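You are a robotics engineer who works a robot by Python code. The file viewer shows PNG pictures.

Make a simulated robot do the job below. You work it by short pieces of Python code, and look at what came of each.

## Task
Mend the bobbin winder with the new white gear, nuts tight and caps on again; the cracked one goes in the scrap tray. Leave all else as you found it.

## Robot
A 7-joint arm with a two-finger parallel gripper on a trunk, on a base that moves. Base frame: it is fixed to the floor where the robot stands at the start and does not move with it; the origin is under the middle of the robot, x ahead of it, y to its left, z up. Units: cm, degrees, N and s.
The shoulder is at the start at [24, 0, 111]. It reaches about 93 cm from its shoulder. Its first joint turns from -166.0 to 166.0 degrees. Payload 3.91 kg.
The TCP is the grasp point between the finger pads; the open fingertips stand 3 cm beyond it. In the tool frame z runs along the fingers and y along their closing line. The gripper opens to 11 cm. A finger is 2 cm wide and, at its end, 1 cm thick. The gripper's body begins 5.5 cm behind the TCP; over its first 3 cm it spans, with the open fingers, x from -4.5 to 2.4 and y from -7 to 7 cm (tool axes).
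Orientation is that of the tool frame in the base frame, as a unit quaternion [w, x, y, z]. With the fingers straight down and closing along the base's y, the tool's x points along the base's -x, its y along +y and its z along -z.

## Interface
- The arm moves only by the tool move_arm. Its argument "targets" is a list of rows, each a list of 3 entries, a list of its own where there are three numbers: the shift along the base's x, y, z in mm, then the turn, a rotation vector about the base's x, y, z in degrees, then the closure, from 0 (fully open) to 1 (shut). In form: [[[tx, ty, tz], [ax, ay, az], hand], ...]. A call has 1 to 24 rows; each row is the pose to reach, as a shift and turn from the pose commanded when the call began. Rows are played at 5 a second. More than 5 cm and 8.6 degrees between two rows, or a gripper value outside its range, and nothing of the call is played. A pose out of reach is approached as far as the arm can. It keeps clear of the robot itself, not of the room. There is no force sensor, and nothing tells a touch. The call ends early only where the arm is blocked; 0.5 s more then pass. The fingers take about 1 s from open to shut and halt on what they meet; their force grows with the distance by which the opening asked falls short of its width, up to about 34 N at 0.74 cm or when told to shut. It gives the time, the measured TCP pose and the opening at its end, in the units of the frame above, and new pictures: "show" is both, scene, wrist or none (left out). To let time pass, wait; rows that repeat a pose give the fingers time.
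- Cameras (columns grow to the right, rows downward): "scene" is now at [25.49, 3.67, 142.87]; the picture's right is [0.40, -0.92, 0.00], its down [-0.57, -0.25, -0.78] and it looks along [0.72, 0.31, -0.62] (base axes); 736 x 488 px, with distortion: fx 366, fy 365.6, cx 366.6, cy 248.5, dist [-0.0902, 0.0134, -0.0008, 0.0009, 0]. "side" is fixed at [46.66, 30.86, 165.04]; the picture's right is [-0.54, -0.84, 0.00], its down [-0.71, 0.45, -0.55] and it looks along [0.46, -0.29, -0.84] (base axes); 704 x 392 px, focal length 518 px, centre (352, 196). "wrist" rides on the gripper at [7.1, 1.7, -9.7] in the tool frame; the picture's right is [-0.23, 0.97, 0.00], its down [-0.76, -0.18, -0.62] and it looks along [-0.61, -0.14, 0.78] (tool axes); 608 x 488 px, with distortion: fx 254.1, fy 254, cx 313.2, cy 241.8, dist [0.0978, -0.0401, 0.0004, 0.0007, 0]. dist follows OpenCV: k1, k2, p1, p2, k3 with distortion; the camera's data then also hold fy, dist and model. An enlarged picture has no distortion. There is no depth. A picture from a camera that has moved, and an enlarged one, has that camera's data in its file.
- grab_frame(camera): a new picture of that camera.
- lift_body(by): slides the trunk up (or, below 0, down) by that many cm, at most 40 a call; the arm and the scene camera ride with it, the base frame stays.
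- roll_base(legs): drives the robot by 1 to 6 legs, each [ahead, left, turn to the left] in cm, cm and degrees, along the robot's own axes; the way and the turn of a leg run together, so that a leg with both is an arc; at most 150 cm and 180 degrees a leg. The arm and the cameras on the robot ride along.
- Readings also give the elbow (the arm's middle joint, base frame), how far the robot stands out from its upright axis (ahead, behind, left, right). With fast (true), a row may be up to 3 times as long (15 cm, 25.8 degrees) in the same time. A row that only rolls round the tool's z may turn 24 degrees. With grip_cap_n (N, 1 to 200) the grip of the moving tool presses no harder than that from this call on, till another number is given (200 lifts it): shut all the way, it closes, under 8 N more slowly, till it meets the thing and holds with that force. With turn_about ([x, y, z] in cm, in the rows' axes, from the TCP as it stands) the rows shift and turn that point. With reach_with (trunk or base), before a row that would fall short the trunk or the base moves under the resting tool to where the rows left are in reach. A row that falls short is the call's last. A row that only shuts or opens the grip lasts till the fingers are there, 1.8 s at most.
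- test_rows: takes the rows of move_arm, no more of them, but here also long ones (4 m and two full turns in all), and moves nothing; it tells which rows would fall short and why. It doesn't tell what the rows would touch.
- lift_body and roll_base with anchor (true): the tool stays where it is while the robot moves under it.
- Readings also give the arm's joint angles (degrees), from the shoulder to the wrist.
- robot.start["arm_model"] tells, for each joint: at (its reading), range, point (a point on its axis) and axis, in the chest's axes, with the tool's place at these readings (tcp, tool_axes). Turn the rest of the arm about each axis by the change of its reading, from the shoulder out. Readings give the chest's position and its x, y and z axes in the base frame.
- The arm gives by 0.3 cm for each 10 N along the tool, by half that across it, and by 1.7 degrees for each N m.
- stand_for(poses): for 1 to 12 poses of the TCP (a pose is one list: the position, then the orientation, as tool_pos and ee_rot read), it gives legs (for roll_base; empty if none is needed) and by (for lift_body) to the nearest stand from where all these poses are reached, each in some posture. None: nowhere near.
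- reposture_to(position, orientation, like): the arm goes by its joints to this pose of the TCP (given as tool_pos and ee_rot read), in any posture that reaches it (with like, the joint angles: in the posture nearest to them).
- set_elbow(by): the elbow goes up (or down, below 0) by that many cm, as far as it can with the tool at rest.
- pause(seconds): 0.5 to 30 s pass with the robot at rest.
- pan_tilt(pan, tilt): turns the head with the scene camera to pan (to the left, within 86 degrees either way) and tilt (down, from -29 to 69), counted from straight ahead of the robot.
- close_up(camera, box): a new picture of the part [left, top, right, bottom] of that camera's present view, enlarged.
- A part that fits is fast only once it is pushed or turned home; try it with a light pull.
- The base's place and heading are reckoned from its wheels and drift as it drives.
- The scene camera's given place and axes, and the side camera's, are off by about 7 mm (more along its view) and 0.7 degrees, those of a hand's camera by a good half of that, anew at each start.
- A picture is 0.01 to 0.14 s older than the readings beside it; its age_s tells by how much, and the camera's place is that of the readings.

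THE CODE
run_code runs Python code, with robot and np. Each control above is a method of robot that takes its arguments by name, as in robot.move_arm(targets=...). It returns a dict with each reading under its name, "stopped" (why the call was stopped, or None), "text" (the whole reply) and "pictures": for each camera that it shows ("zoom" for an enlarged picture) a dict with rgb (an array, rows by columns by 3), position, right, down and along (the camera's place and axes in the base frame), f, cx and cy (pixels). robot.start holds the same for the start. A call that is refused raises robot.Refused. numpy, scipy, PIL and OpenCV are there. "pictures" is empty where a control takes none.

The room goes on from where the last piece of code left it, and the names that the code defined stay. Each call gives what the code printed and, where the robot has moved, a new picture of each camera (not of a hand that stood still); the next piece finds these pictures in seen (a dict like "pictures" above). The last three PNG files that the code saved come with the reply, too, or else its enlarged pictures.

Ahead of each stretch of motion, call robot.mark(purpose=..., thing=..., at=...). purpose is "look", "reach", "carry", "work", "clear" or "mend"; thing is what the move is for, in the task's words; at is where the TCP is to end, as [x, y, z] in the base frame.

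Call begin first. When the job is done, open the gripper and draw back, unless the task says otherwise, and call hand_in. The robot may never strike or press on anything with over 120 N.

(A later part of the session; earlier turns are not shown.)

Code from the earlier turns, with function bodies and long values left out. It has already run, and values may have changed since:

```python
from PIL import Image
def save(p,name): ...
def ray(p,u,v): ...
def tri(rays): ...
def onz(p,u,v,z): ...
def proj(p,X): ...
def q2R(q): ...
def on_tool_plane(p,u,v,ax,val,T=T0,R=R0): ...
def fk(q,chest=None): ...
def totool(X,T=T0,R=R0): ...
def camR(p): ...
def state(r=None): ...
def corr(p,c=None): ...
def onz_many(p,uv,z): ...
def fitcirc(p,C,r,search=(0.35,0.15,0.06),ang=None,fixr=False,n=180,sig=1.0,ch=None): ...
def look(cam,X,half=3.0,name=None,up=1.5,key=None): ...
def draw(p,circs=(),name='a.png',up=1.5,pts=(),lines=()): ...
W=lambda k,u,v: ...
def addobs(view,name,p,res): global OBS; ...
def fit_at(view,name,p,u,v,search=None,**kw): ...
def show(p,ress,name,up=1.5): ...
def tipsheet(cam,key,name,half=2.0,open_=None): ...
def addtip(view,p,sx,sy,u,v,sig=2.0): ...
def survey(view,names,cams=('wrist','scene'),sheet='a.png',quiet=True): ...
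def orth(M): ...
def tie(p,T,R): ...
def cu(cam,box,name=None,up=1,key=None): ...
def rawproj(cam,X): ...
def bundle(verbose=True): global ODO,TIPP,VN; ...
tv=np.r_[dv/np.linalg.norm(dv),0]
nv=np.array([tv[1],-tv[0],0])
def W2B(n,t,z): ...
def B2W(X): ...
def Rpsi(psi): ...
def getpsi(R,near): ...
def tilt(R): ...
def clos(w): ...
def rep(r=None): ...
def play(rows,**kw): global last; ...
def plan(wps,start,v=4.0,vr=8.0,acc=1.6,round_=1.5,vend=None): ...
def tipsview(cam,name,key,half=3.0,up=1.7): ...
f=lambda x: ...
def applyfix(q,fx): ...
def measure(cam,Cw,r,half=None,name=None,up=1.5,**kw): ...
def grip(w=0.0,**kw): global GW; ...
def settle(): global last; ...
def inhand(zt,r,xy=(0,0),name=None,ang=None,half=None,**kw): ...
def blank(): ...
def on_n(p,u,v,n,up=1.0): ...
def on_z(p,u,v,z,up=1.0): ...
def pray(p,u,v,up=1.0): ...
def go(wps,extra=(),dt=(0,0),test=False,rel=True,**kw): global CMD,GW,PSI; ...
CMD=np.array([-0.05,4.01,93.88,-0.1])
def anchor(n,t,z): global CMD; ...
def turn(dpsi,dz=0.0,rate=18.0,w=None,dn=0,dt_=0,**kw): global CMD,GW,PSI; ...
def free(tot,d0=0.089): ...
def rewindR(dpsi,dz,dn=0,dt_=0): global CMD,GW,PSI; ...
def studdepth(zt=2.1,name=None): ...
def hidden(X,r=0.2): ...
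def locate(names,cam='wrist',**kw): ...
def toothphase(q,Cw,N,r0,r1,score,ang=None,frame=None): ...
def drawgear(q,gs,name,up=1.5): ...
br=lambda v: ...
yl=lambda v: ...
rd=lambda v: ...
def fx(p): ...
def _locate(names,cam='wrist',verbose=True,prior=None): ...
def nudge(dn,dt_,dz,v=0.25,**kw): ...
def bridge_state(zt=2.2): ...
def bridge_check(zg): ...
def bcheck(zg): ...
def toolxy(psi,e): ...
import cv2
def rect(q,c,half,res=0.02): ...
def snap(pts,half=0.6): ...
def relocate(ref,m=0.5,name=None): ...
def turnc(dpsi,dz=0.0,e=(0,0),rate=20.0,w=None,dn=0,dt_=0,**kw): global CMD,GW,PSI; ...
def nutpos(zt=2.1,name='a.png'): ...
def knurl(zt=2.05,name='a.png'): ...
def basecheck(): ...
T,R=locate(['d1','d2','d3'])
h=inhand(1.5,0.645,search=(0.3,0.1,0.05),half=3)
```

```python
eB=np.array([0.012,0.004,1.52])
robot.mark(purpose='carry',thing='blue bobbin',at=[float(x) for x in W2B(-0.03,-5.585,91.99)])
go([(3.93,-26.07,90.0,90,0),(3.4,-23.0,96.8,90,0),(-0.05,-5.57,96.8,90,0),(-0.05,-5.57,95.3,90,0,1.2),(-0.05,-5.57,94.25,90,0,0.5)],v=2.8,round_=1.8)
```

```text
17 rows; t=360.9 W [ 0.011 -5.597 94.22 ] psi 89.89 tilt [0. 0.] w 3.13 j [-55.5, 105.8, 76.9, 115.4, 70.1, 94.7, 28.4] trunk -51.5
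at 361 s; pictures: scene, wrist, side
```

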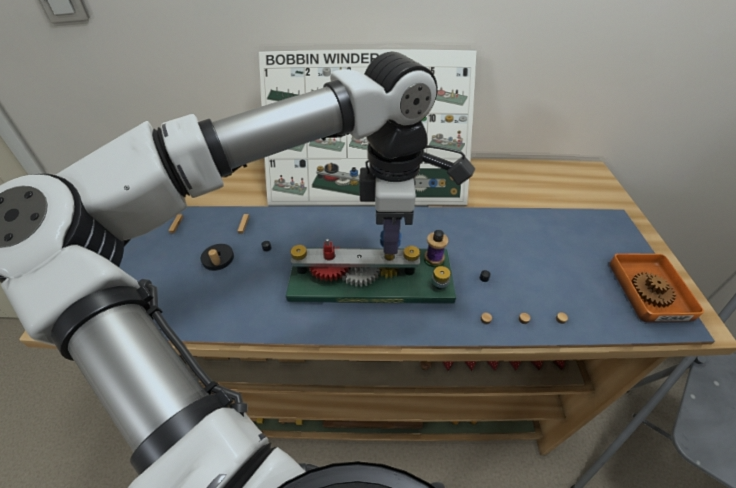

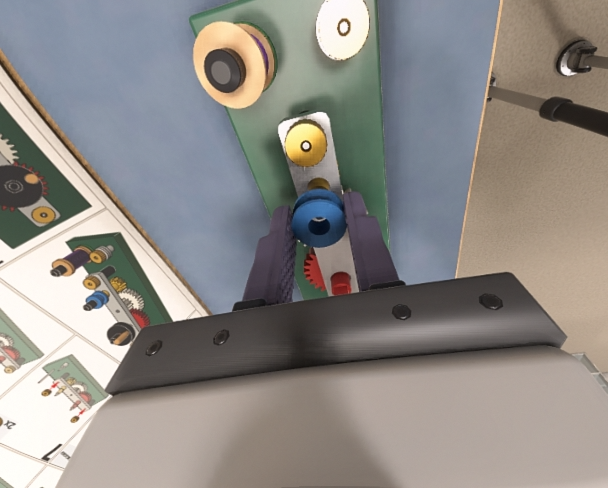

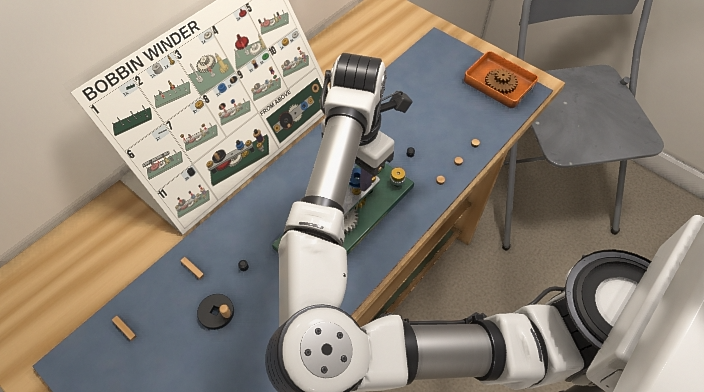

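```python
T,R=locate(['nutR','nutT','spool','capB_p'])
print('bobbin bottom',B2W(T+R@(eB+[0,0,1.6])))
h=inhand(1.52,0.645,search=(0.3,0.1,0.05),half=3,name='a.png')
locate(['nutT','d1','d2','d3','spool','nutL','pinC'],'scene')
look('scene',W2B(0,-5.58,91),4,'c.png',1.5)
```

```text
locate wrist ['nutR', 'spool'] d [ 0.003 -0.046 -0.082] rot [-0.    -0.001  0.001] rms 0.27
   tool seen at [ 0.015 -5.642 94.138] psi 89.85 tilt [-0.07  0.07] | cmd [-0.05 -5.57 94.25 90.  ]
bobbin bottom [ 0.007 -5.65  91.018]
in hand [0.01  0.007 1.52 ] r 0.645 frac 0.99 rms 0.004
locate scene ['nutT', 'd1', 'd2', 'd3', 'spool', 'nutL', 'pinC'] d [-0.038  0.028  0.045] rot [-0.019  0.012 -0.02 ] rms 0.49
at 361 s; pictures: a.png, c.png
```

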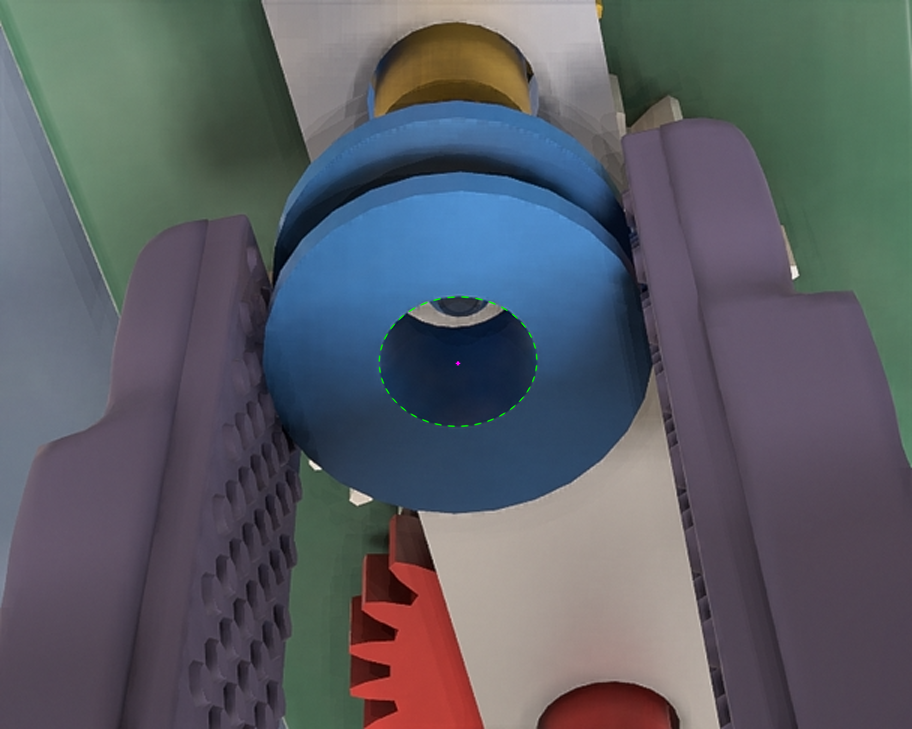

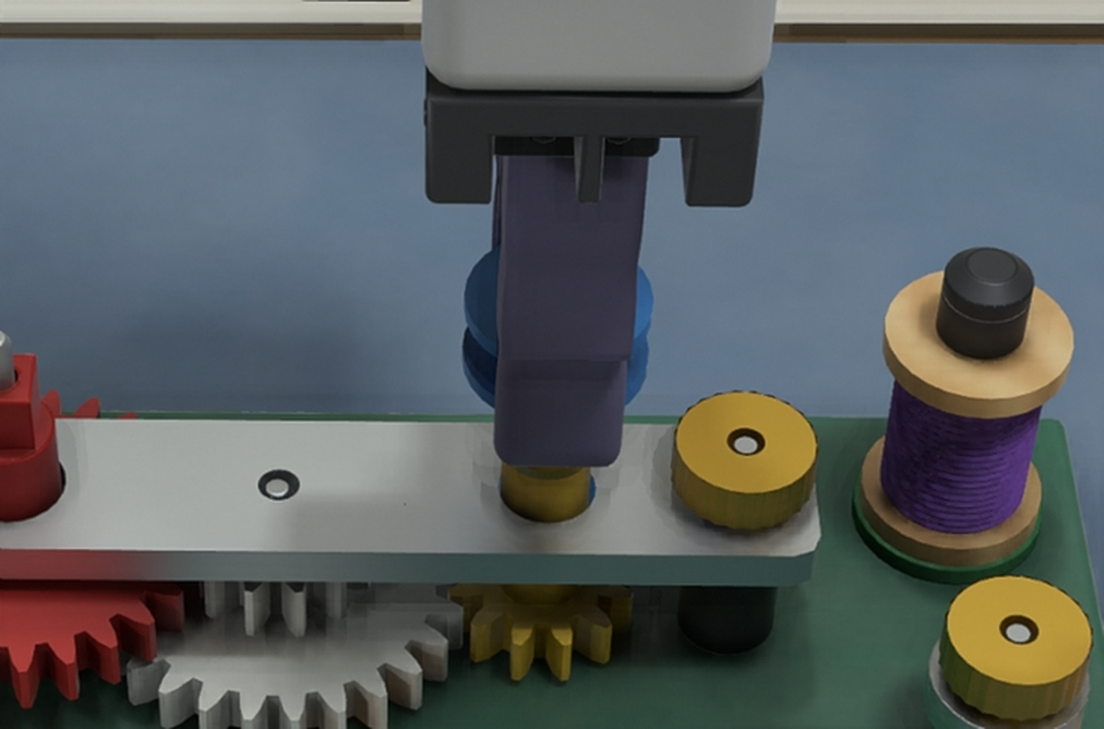

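```python
nudge(-0.035,0.065,-0.28,v=0.2)
```

```text
2 rows; t=361.5 W [ 0.07  -5.468 94.03 ] psi 89.89 tilt [0. 0.] w 3.13 j [-55.7, 105.6, 77.2, 115.5, 70.5, 94.6, 28.5] trunk -51.5
at 362 s; pictures: scene, wrist, side
```

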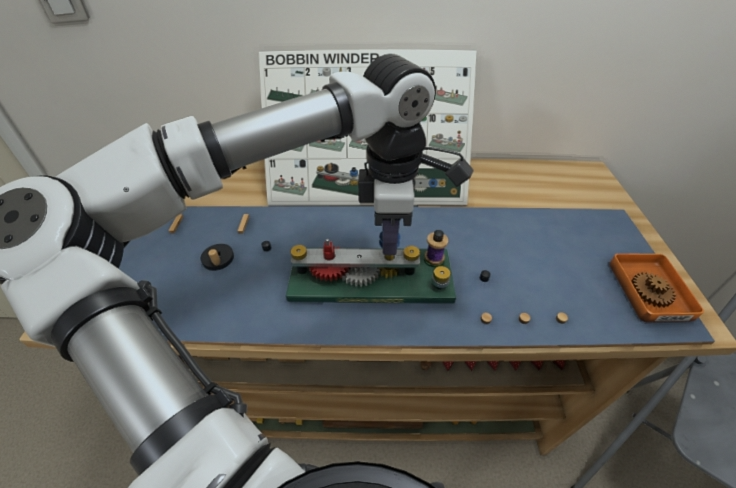

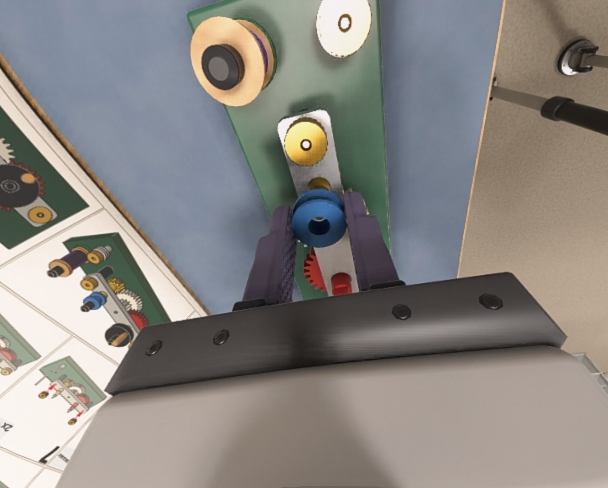

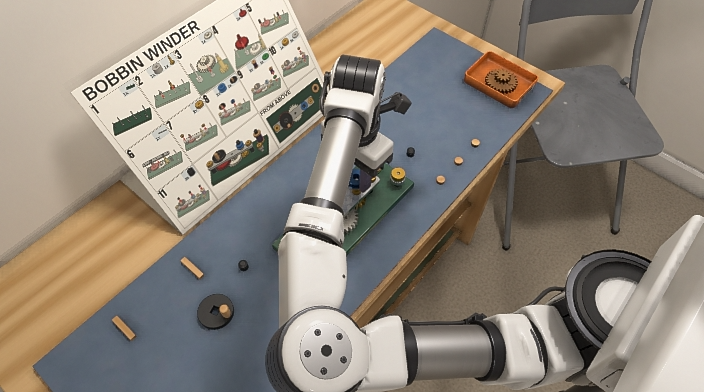

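```python
T,R=locate(['nutR','nutT','spool','studR'])
print('bobbin bottom',B2W(T+R@(eB+[0,0,1.6])))
h=inhand(1.52,0.645,search=(0.3,0.1,0.05),half=3,name='a.png')
```

```text
locate wrist ['nutR', 'spool', 'studR'] d [-0.018 -0.029 -0.118] rot [0.    0.    0.006] rms 0.27
   tool seen at [ 0.052 -5.497 93.912] psi 89.83 tilt [-0.04  0.08] | cmd [-0.085 -5.505 93.97  90.   ]
bobbin bottom [ 0.046 -5.504 90.792]
in hand [0.01  0.006 1.52 ] r 0.645 frac 1.00 rms 0.003
at 362 s; pictures: a.png
```

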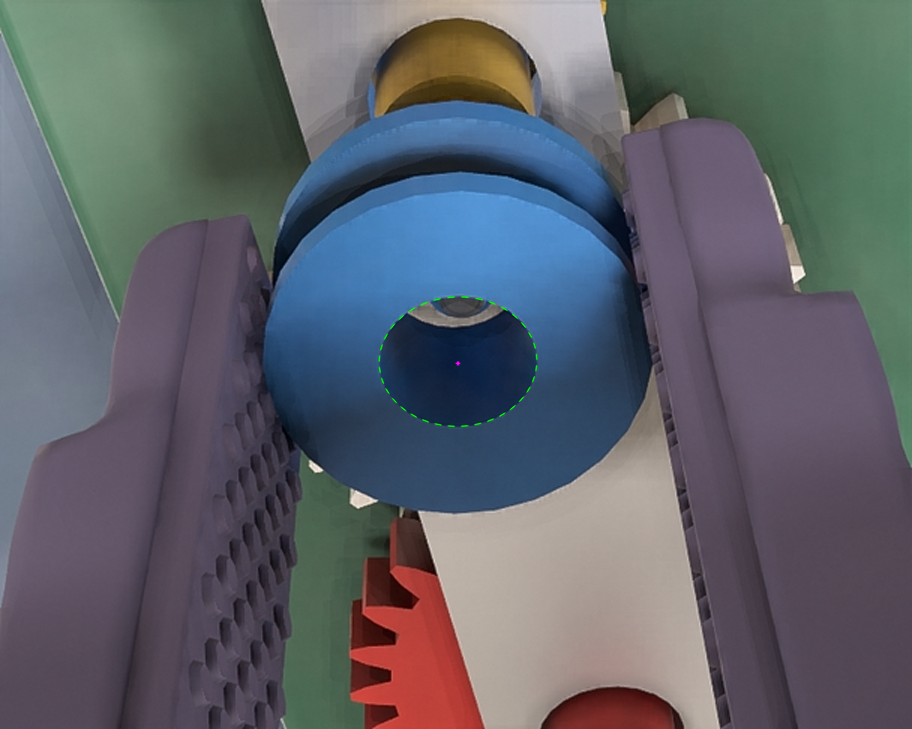

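```python
c=CMD.copy()
go([(c[0]-0.055,c[1]-0.05,c[2]-0.08,90,0),(c[0]-0.055,c[1]-0.05,c[2]-0.55,90,0)],v=0.13)
```

```text
5 rows; t=362.9 W [-0.031 -5.563 93.29 ] psi 89.89 tilt [0. 0.] w 3.13 j [-55.7, 105.2, 77.8, 116.1, 71.1, 94.0, 28.2] trunk -51.5
at 363 s; pictures: scene, wrist, side
```

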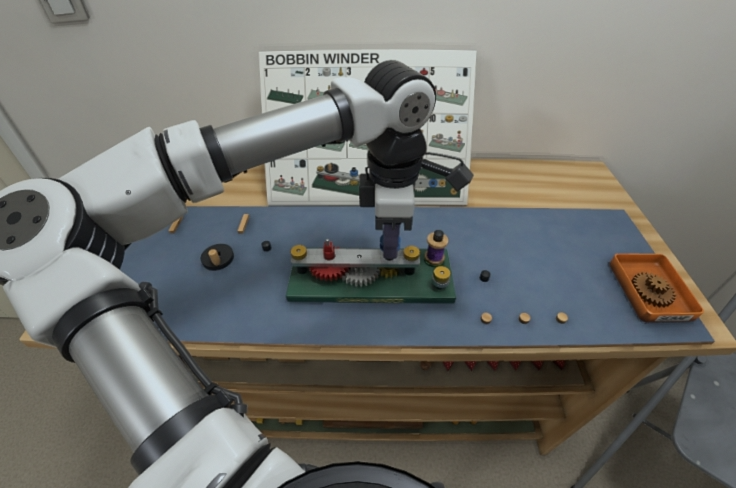

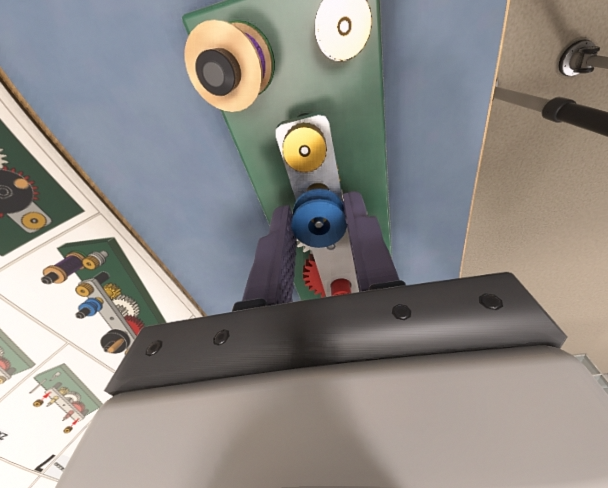

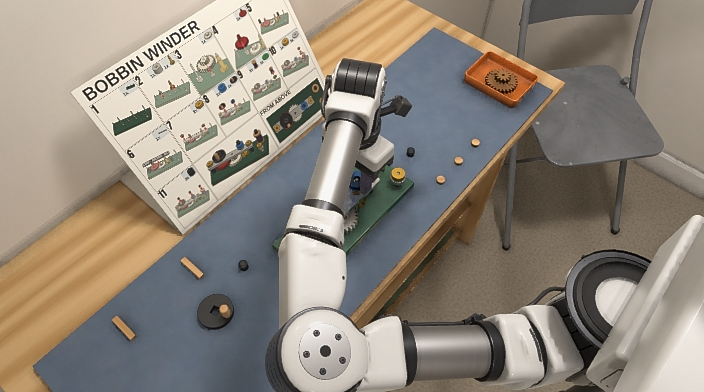

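```python
T,R=locate(['nutR','nutT','spool','studR'])
print('bobbin bottom',B2W(T+R@(eB+[0,0,1.6])))
h=inhand(1.52,0.645,search=(0.3,0.1,0.05),half=3,name='a.png')
```

```text
locate wrist ['nutR', 'spool', 'studR'] d [-0.015 -0.036 -0.017] rot [-0.001 -0.    -0.   ] rms 0.35
   tool seen at [-0.046 -5.599 93.273] psi 89.83 tilt [-0.    0.06] | cmd [-0.14  -5.555 93.42  90.   ]
bobbin bottom [-0.05  -5.608 90.153]
in hand [0.01  0.007 1.52 ] r 0.645 frac 1.00 rms 0.003
at 363 s; pictures: a.png
```

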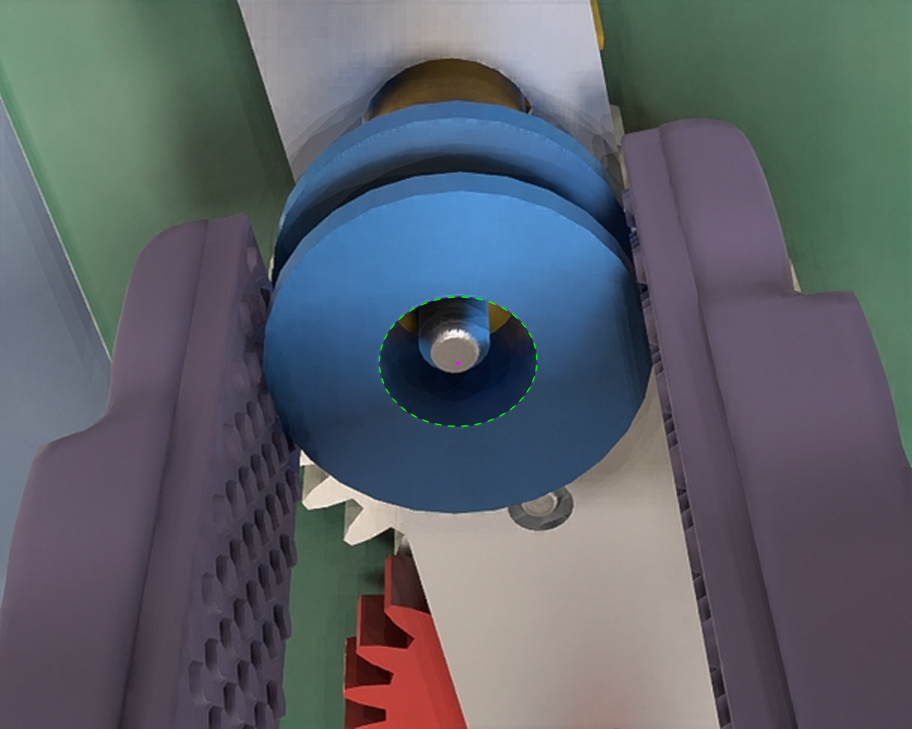

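```python
nudge(0.03,0.005,-1.5,v=0.35)
```

```text
5 rows; t=364.1 W [ 0.011 -5.492 92.16 ] psi 89.89 tilt [0.09 0.07] w 3.13 j [-55.7, 104.3, 79.2, 116.9, 72.4, 93.0, 27.9] trunk -51.5
at 364 s; pictures: scene, wrist, side
```

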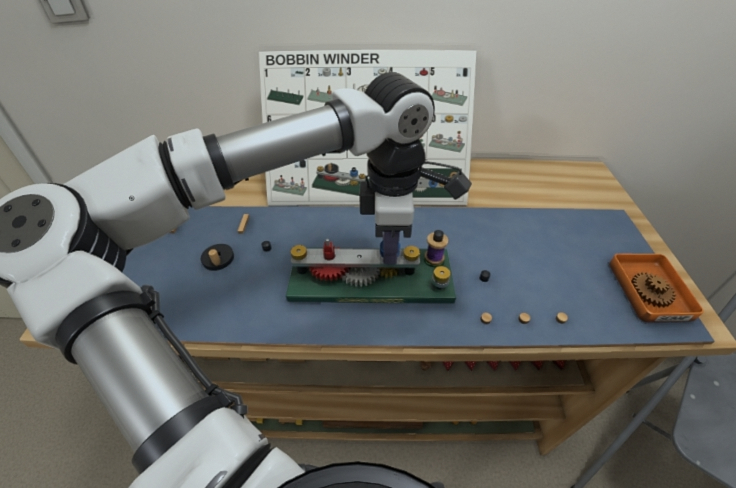

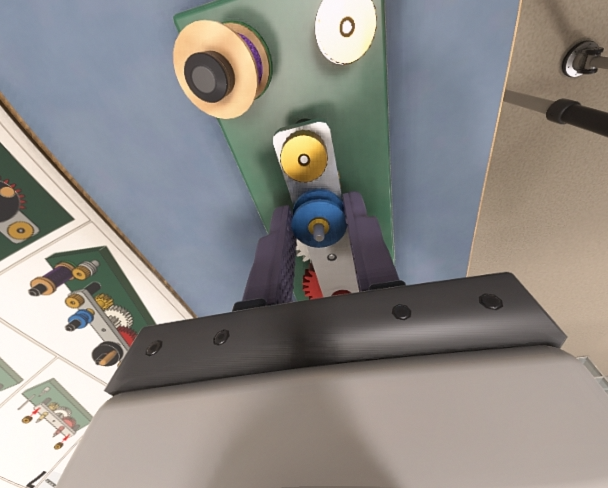

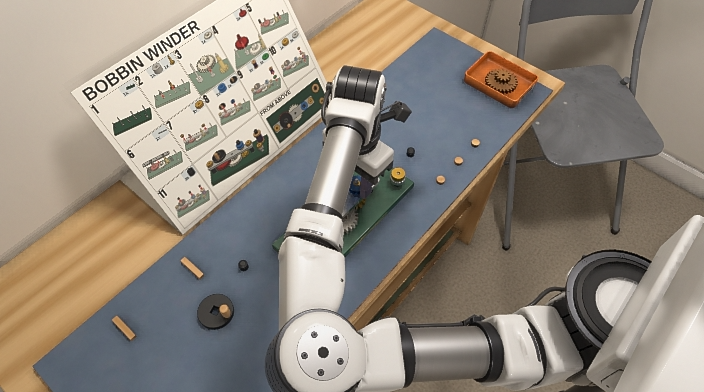

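```python
T,R=locate(['nutR','nutT','spool','studR'])
print('bobbin top',B2W(T+R@eB))
h=inhand(1.52,0.645,search=(0.3,0.1,0.05),half=3,name='a.png')
locate(['nutT','d1','d2','d3','spool','nutL','pinC'],'scene')
measure('scene',(3.82,24.96,83.8),2.861,search=(0.4,0.1,0.05),half=4.5,name='b.png')
measure('side',(3.82,24.96,83.8),2.861,search=(0.8,0.2,0.05),half=4.5,name='c.png')
```

```text
locate wrist ['nutR', 'spool', 'studR'] d [-0.07  -0.141 -0.142] rot [-0.002 -0.001  0.007] rms 0.37
   tool seen at [-0.06  -5.633 92.018] psi 89.82 tilt [0.05 0.02] | cmd [-0.11 -5.55 91.92 90.  ]
bobbin top [-0.062 -5.645 90.498]
in hand [-0.078 -0.042  1.52 ] r 0.602 frac 0.90 rms 0.005
locate scene ['nutT', 'd1', 'd2', 'd3', 'spool', 'nutL', 'pinC'] d [-0.02   0.033  0.028] rot [-0.014  0.011 -0.028] rms 0.45
scene circle [ 3.851 24.976 83.8  ] r 2.877 frac 0.67 rms 0.012
side circle [ 3.902 24.992 83.8  ] r 2.858 frac 0.90 rms 0.011
at 364 s; pictures: a.png, b.png, c.png
```

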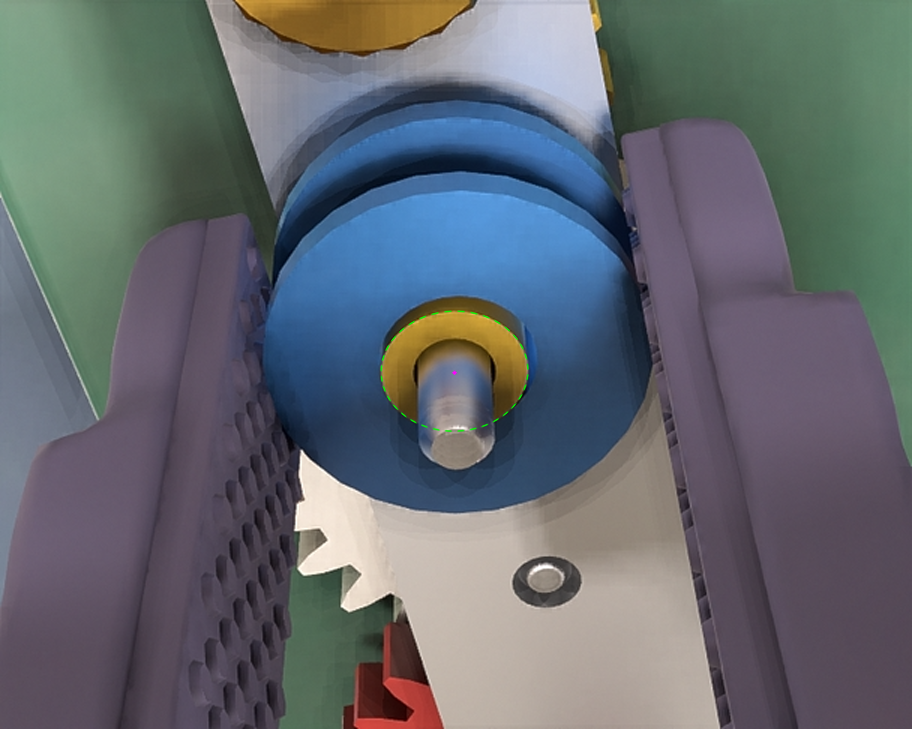

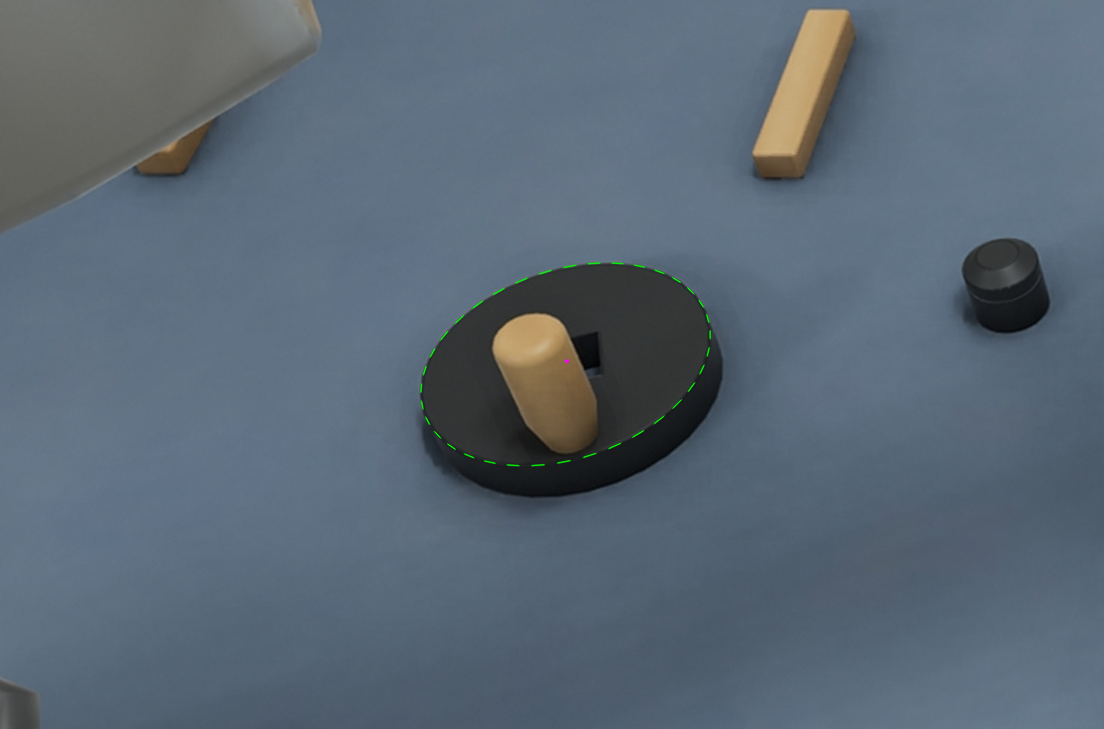

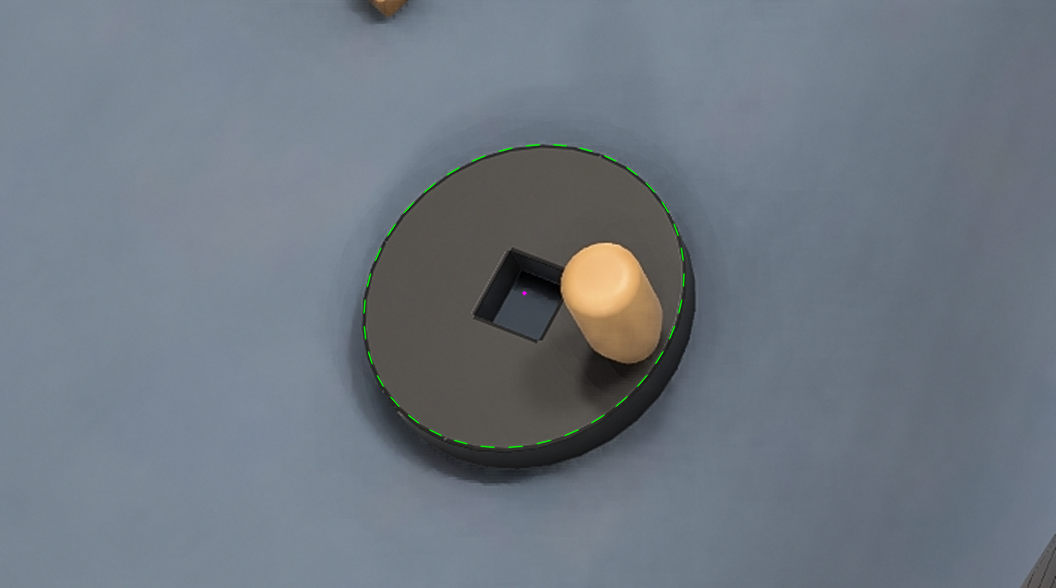

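```python
robot.mark(purpose='clear',thing='blue bobbin',at=[float(x) for x in W2B(-0.1,-5.55,96.3)])
grip(4.2)
robot.mark(purpose='reach',thing='crank',at=[float(x) for x in W2B(3.83,24.97,85.9)])
go([(-0.11,-5.55,96.5,90,4.2),(3.83,24.97,96.0,24,6.9),(3.83,24.97,88.0,20,6.9)],v=3.2,vr=8.4,round_=1.8)
```

```text
t=365.0 W [-0.043 -5.497 91.92 ] psi 89.89 tilt [0.09 0.07] w 4.2 j [-55.7, 104.1, 79.4, 117.1, 72.7, 92.8, 27.8] trunk -51.5 
17 rows; t=368.8 W [ 3.971 25.242 87.96 ] psi 20.30 tilt [-0.11 -0.23] w 6.95 j [-78.0, 97.2, 84.3, 94.3, 82.2, 95.1, 143.4] trunk -51.5
at 369 s; pictures: scene, wrist, side
```

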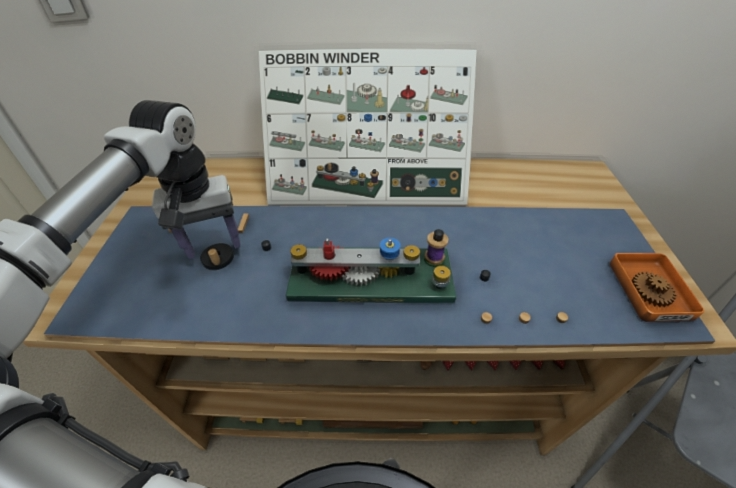

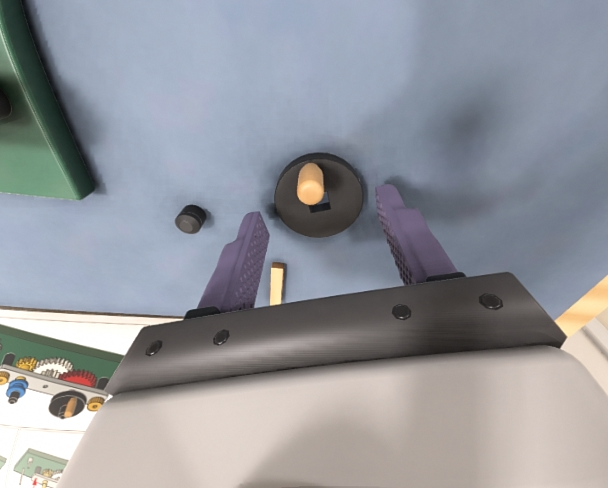

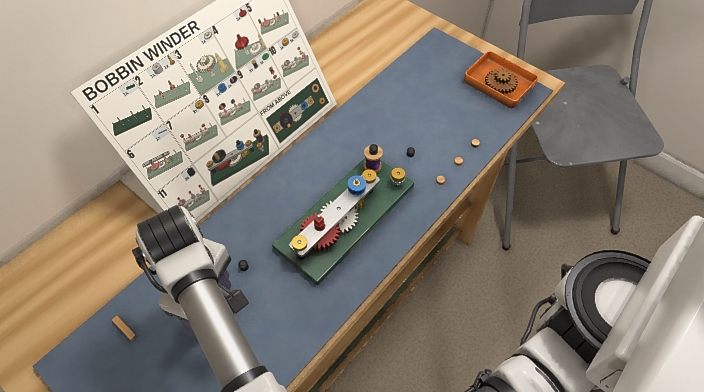

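```python
T,R=locate(['crank_p','capC_p','nutL'])
h=inhand(T[2]-83.8,2.861,search=(0.4,0.15,0.05),half=4.5,name='a.png'); print(toolxy(CMD[3],h['tool']))
```

```text
locate wrist ['crank_p', 'capC_p'] d [-0.053 -0.222 -0.043] rot [-0.005 -0.     0.001] rms 0.38
   tool seen at [ 3.918 25.02  87.917] psi 20.27 tilt [-0.14 -0.26] | cmd [ 3.83 24.97 88.   20.  ]
in hand [0.068 0.018 4.117] r 2.854 frac 0.82 rms 0.011
[-0.07  -0.006]
at 369 s; pictures: a.png
```

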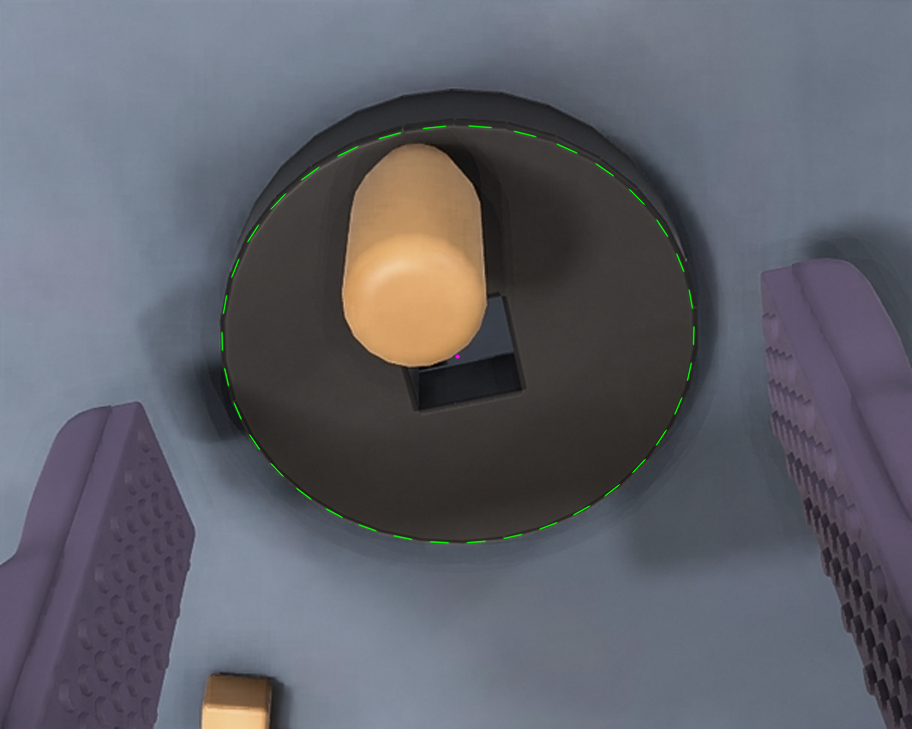

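```python
go([(3.77,24.965,85.97,20,6.5)],v=0.9)
grip(0)
```

```text
3 rows; t=369.7 W [ 3.896 25.024 85.92 ] psi 20.19 tilt [-0.11 -0.23] w 6.51 j [-78.3, 95.7, 85.8, 95.3, 83.7, 93.6, 143.1] trunk -51.5 
t=371.0 W [ 3.9   25.002 85.92 ] psi 20.19 tilt [-0.11 -0.12] w 5.61 j [-78.2, 95.7, 85.9, 95.3, 83.7, 93.6, 143.0] trunk -51.5
at 371 s; pictures: scene, wrist, side
```

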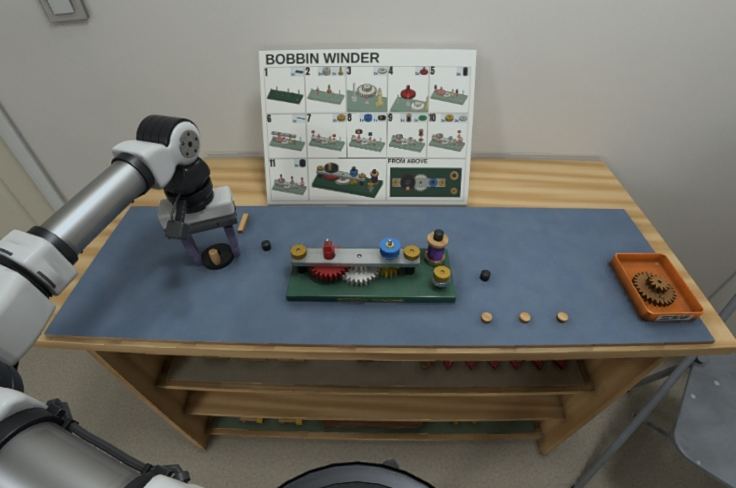

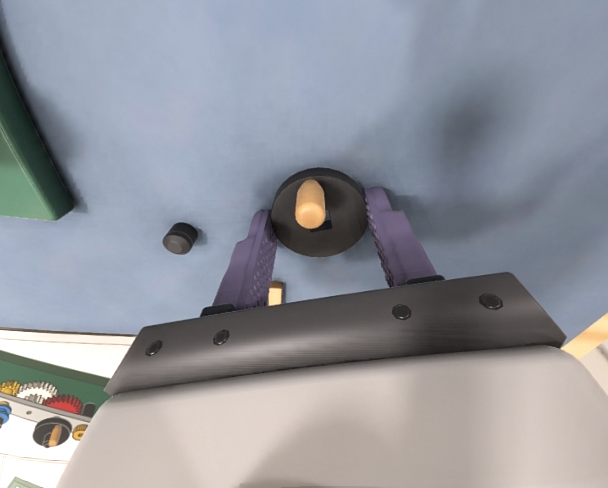

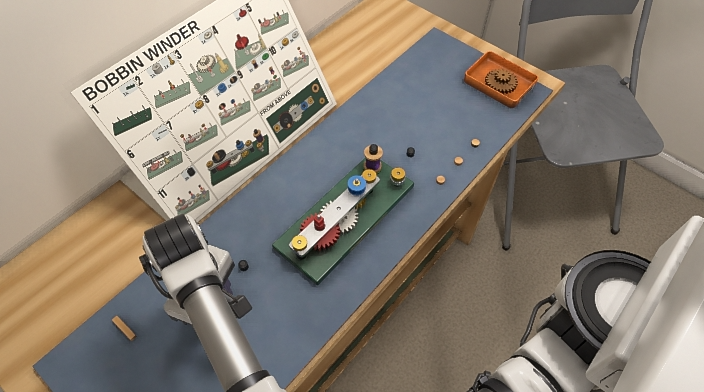

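```python
T,R=locate(['capC_p','nutL'])
h=inhand(2.1,2.861,search=(0.4,0.15,0.05),half=4.5); hq=h['q']
hh=inhand(2.1,2.861,search=(0.4,0.15,0.05),half=1.5) if False else None
locate(['nutT','d1','d2','d3','spool','nutL','pinC','nutR'],'scene')
locate(['nutT','d1','d2','d3','spool','nutL','nutR'],'side')
def topview(q,c,half,name,res=0.004,marks=()):
    g=np.arange(half,-half-1e-6,-res); N,Tt=np.meshgrid(g,g,indexing='ij')
    P=W2B(*c)+N[...,None]*nv+Tt[...,None]*tv
    uv=proj(q,P.reshape(-1,3)).reshape(len(g),len(g),2).astype(np.float32)
    im=cv2.remap(q['rgb'],uv[...,0],uv[...,1],cv2.INTER_CUBIC)
    im=np.clip((im.astype(float)-np.percentile(im,1))*255/(np.percentile(im,97)-np.percentile(im,1)),0,255).astype(np.uint8).copy()
    for (n_,t_) in marks: cv2.circle(im,(int((half-t_)/res),int((half-n_)/res)),2,(0,255,0),-1)
    if name: Image.fromarray(im).save(name)
    return im
mk=[(a,b) for a in(-.6,.6) for b in(-.6,.6)]+[(0,0)]
i1=topview(fx(look('scene',W2B(-0.025,4.003,90.55),1.5)),(-0.025,4.003,90.55),1.0,None,marks=mk)
i2=topview(fx(look('side',W2B(-0.025,4.003,90.55),1.5)),(-0.025,4.003,90.55),1.0,None,marks=mk)
Image.fromarray(np.hstack([i1,i2])).save('b.png')
Tr,Rr=state(); look('wrist',Tr+Rr@np.array([0,0,2.1]),1.5,'a.png',1.5)
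```

```text
locate wrist ['capC_p'] d [-0.059 -0.074 -0.005] rot [-0.001  0.    -0.004] rms 0.23
   tool seen at [ 3.84  24.928 85.915] psi 20.11 tilt [-0.16 -0.1 ] | cmd [ 3.77  24.965 85.97  20.   ]
in hand [-0.044  0.     2.1  ] r 2.856 frac 0.80 rms 0.011
locate scene ['nutT', 'd1', 'd2', 'd3', 'spool', 'nutL', 'nutR'] d [-0.04   0.025  0.049] rot [-0.013  0.01  -0.021] rms 0.43
locate side ['nutT', 'd1', 'd2', 'd3', 'spool', 'nutL', 'nutR'] d [-0.006  0.057  0.059] rot [-0.007  0.001  0.016] rms 0.49
at 371 s; pictures: b.png, a.png
```

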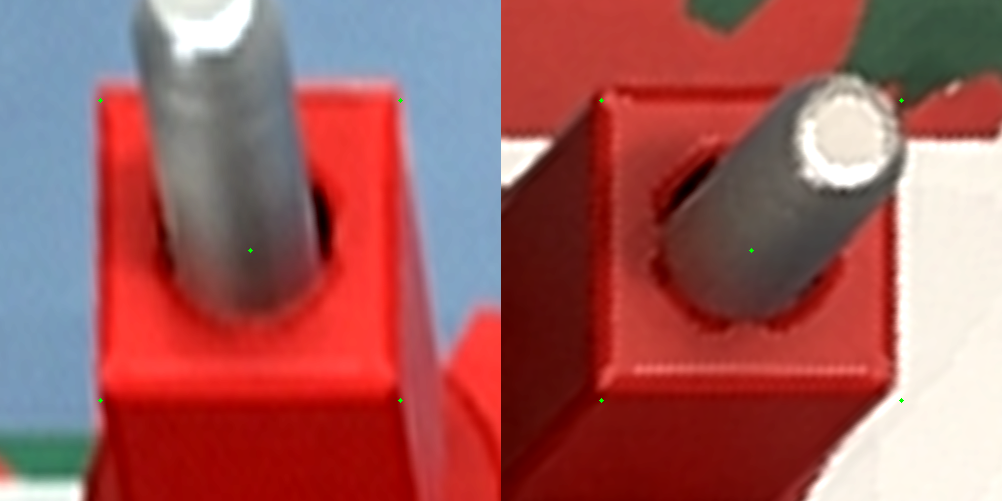

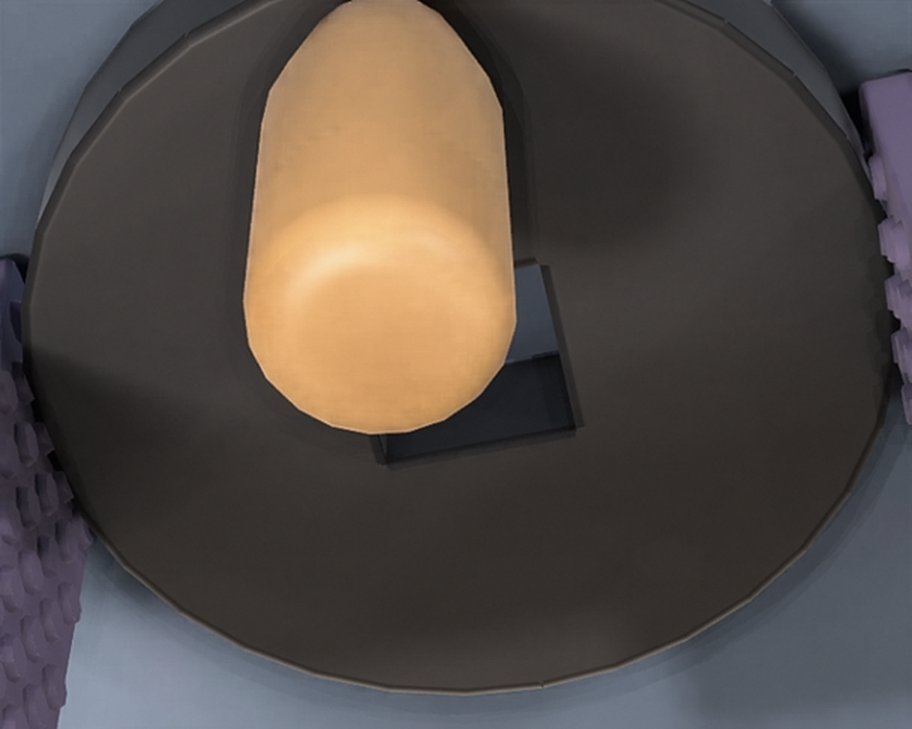

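```python
def toolview(zt,half,name=None,res=0.004,marks=(),xy=(0,0)):
    T,R=state(); q=corr(look('wrist',T+R@np.array([xy[0],xy[1],zt]),max(half*1.3,1.5)))
    g=np.arange(half,-half-1e-6,-res); X,Y=np.meshgrid(g,-g,indexing='ij')
    P=q['T']+np.stack([X+xy[0],Y+xy[1],0*X+zt],-1)@q['R'].T
    uv=proj(q,P.reshape(-1,3)).reshape(len(g),len(g),2).astype(np.float32)
    im=cv2.remap(q['rgb'],uv[...,0],uv[...,1],cv2.INTER_CUBIC)
    im=np.clip((im.astype(float)-15)*3.2,0,255).astype(np.uint8).copy()
    for (x_,y_) in marks: cv2.circle(im,(int((half+y_-xy[1])/res),int((half-x_+xy[0])/res)),2,(0,255,0),-1)
    if name: Image.fromarray(im).save(name)
    return im
im=toolview(2.1,1.0,'a.png',res=0.0025,marks=[(-0.044+a,b) for a in(-.64,0,.64) for b in(-.64,0,.64)])
```

```text
at 371 s; pictures: a.png
```

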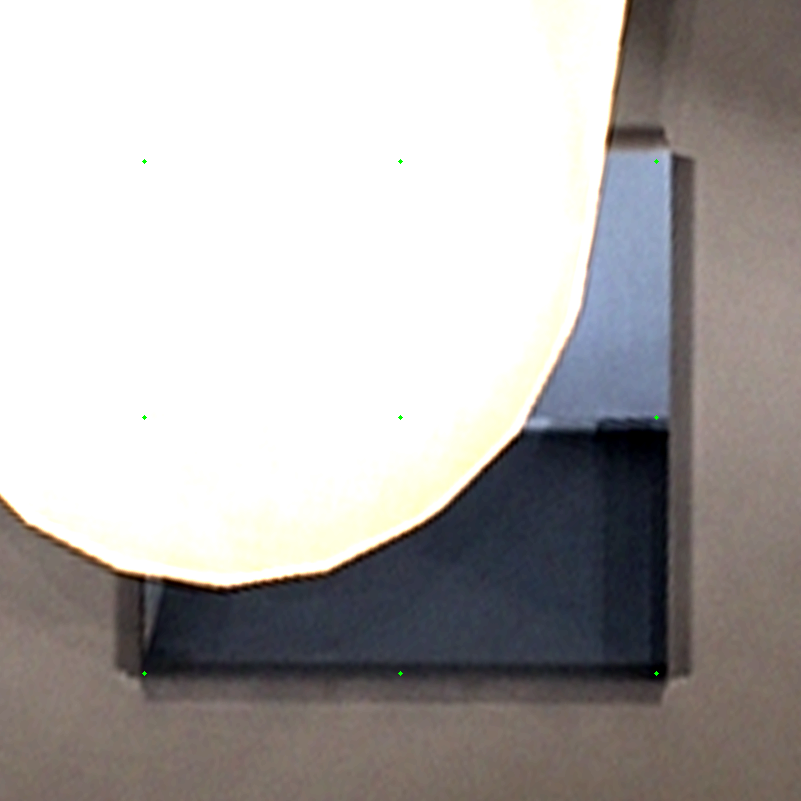

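```python
eC=np.array([-0.04,0.005,2.1])
o=toolxy(0.4,eC); tg=np.array([-0.015,4.01])-o; print(tg)
robot.mark(purpose='carry',thing='crank',at=[float(x) for x in W2B(tg[0],tg[1],92.45)])
go([(3.77,24.965,90.0,19,0),(3.2,21.5,96.6,14,0),(tg[0]-0.03,tg[1],96.6,0.4,0),(tg[0]-0.03,tg[1],95.3,0.4,0,1.2),(tg[0]-0.03,tg[1],94.25,0.4,0,0.5)],v=2.8,round_=1.8)
```

```text
[-0.055  4.005]
17 rows; t=374.8 W [-0.129  4.052 94.14 ] psi 0.37 tilt [-0.15 -0.21] w 5.61 j [-68.0, 104.0, 76.0, 114.7, 71.2, 96.4, 130.9] trunk -51.5
at 375 s; pictures: scene, wrist, side
```

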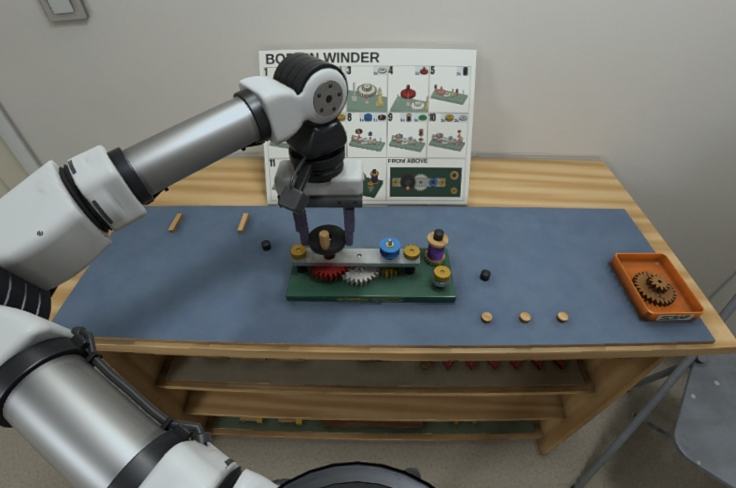

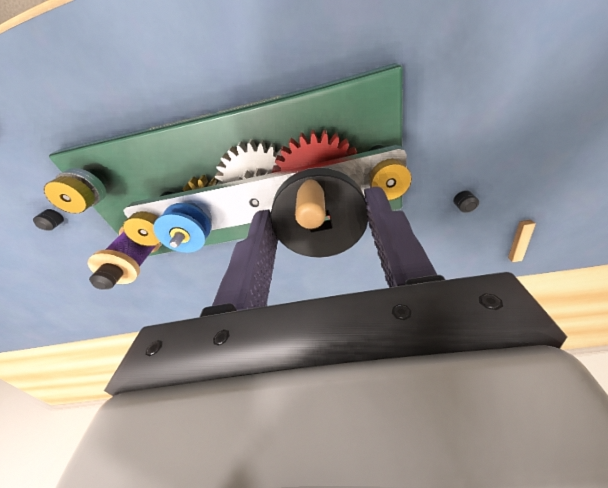

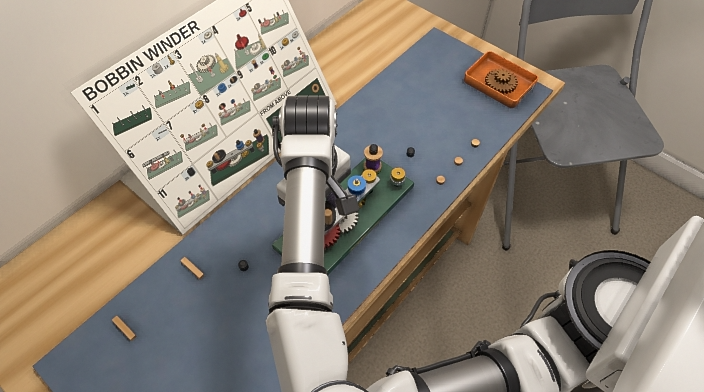

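```python
def crankcheck(pic=True):
    T,R=locate(['nutL','bob','nutR','nutT','spool','pinB'])
    h=inhand(2.1,2.861,search=(0.3,0.1,0.05),half=4.5)
    print('crank top',B2W(T+R@eC),'bottom',B2W(T+R@(eC+[0,0,0.96])))
    locate(['nutT','d1','d2','d3','spool','nutL','nutR','bob'],'scene')
    measure('scene',tuple(B2W(T+R@eC)),2.865,search=(0.3,0.1,0.05),half=5,name='c.png' if pic else None,fixr=True)
    Tr,Rr=state(); look('wrist',Tr+Rr@np.array([0,0,2.1]),6,'a.png',1.5)
    return T,R
T,R=crankcheck()
```

```text
locate wrist ['bob', 'nutR', 'nutT', 'spool'] d [ 0.116  0.021 -0.085] rot [ 0.006  0.018 -0.03 ] rms 0.78
   tool seen at [-0.013  4.073 94.055] psi 0.27 tilt [-0.15 -0.11] | cmd [-0.085  4.005 94.25   0.4  ]
in hand [-0.052  0.005  2.1  ] r 2.864 frac 0.79 rms 0.012
crank top [ 0.021  4.075 91.955] bottom [ 0.019  4.073 90.995]
locate scene ['nutT', 'd1', 'd2', 'd3', 'spool', 'nutL', 'nutR', 'bob'] d [-0.039  0.045  0.052] rot [-0.018  0.011 -0.039] rms 0.65
scene circle [ 0.007  4.024 91.955] r 2.865 frac 0.78 rms 0.014
at 375 s; pictures: c.png, a.png
```

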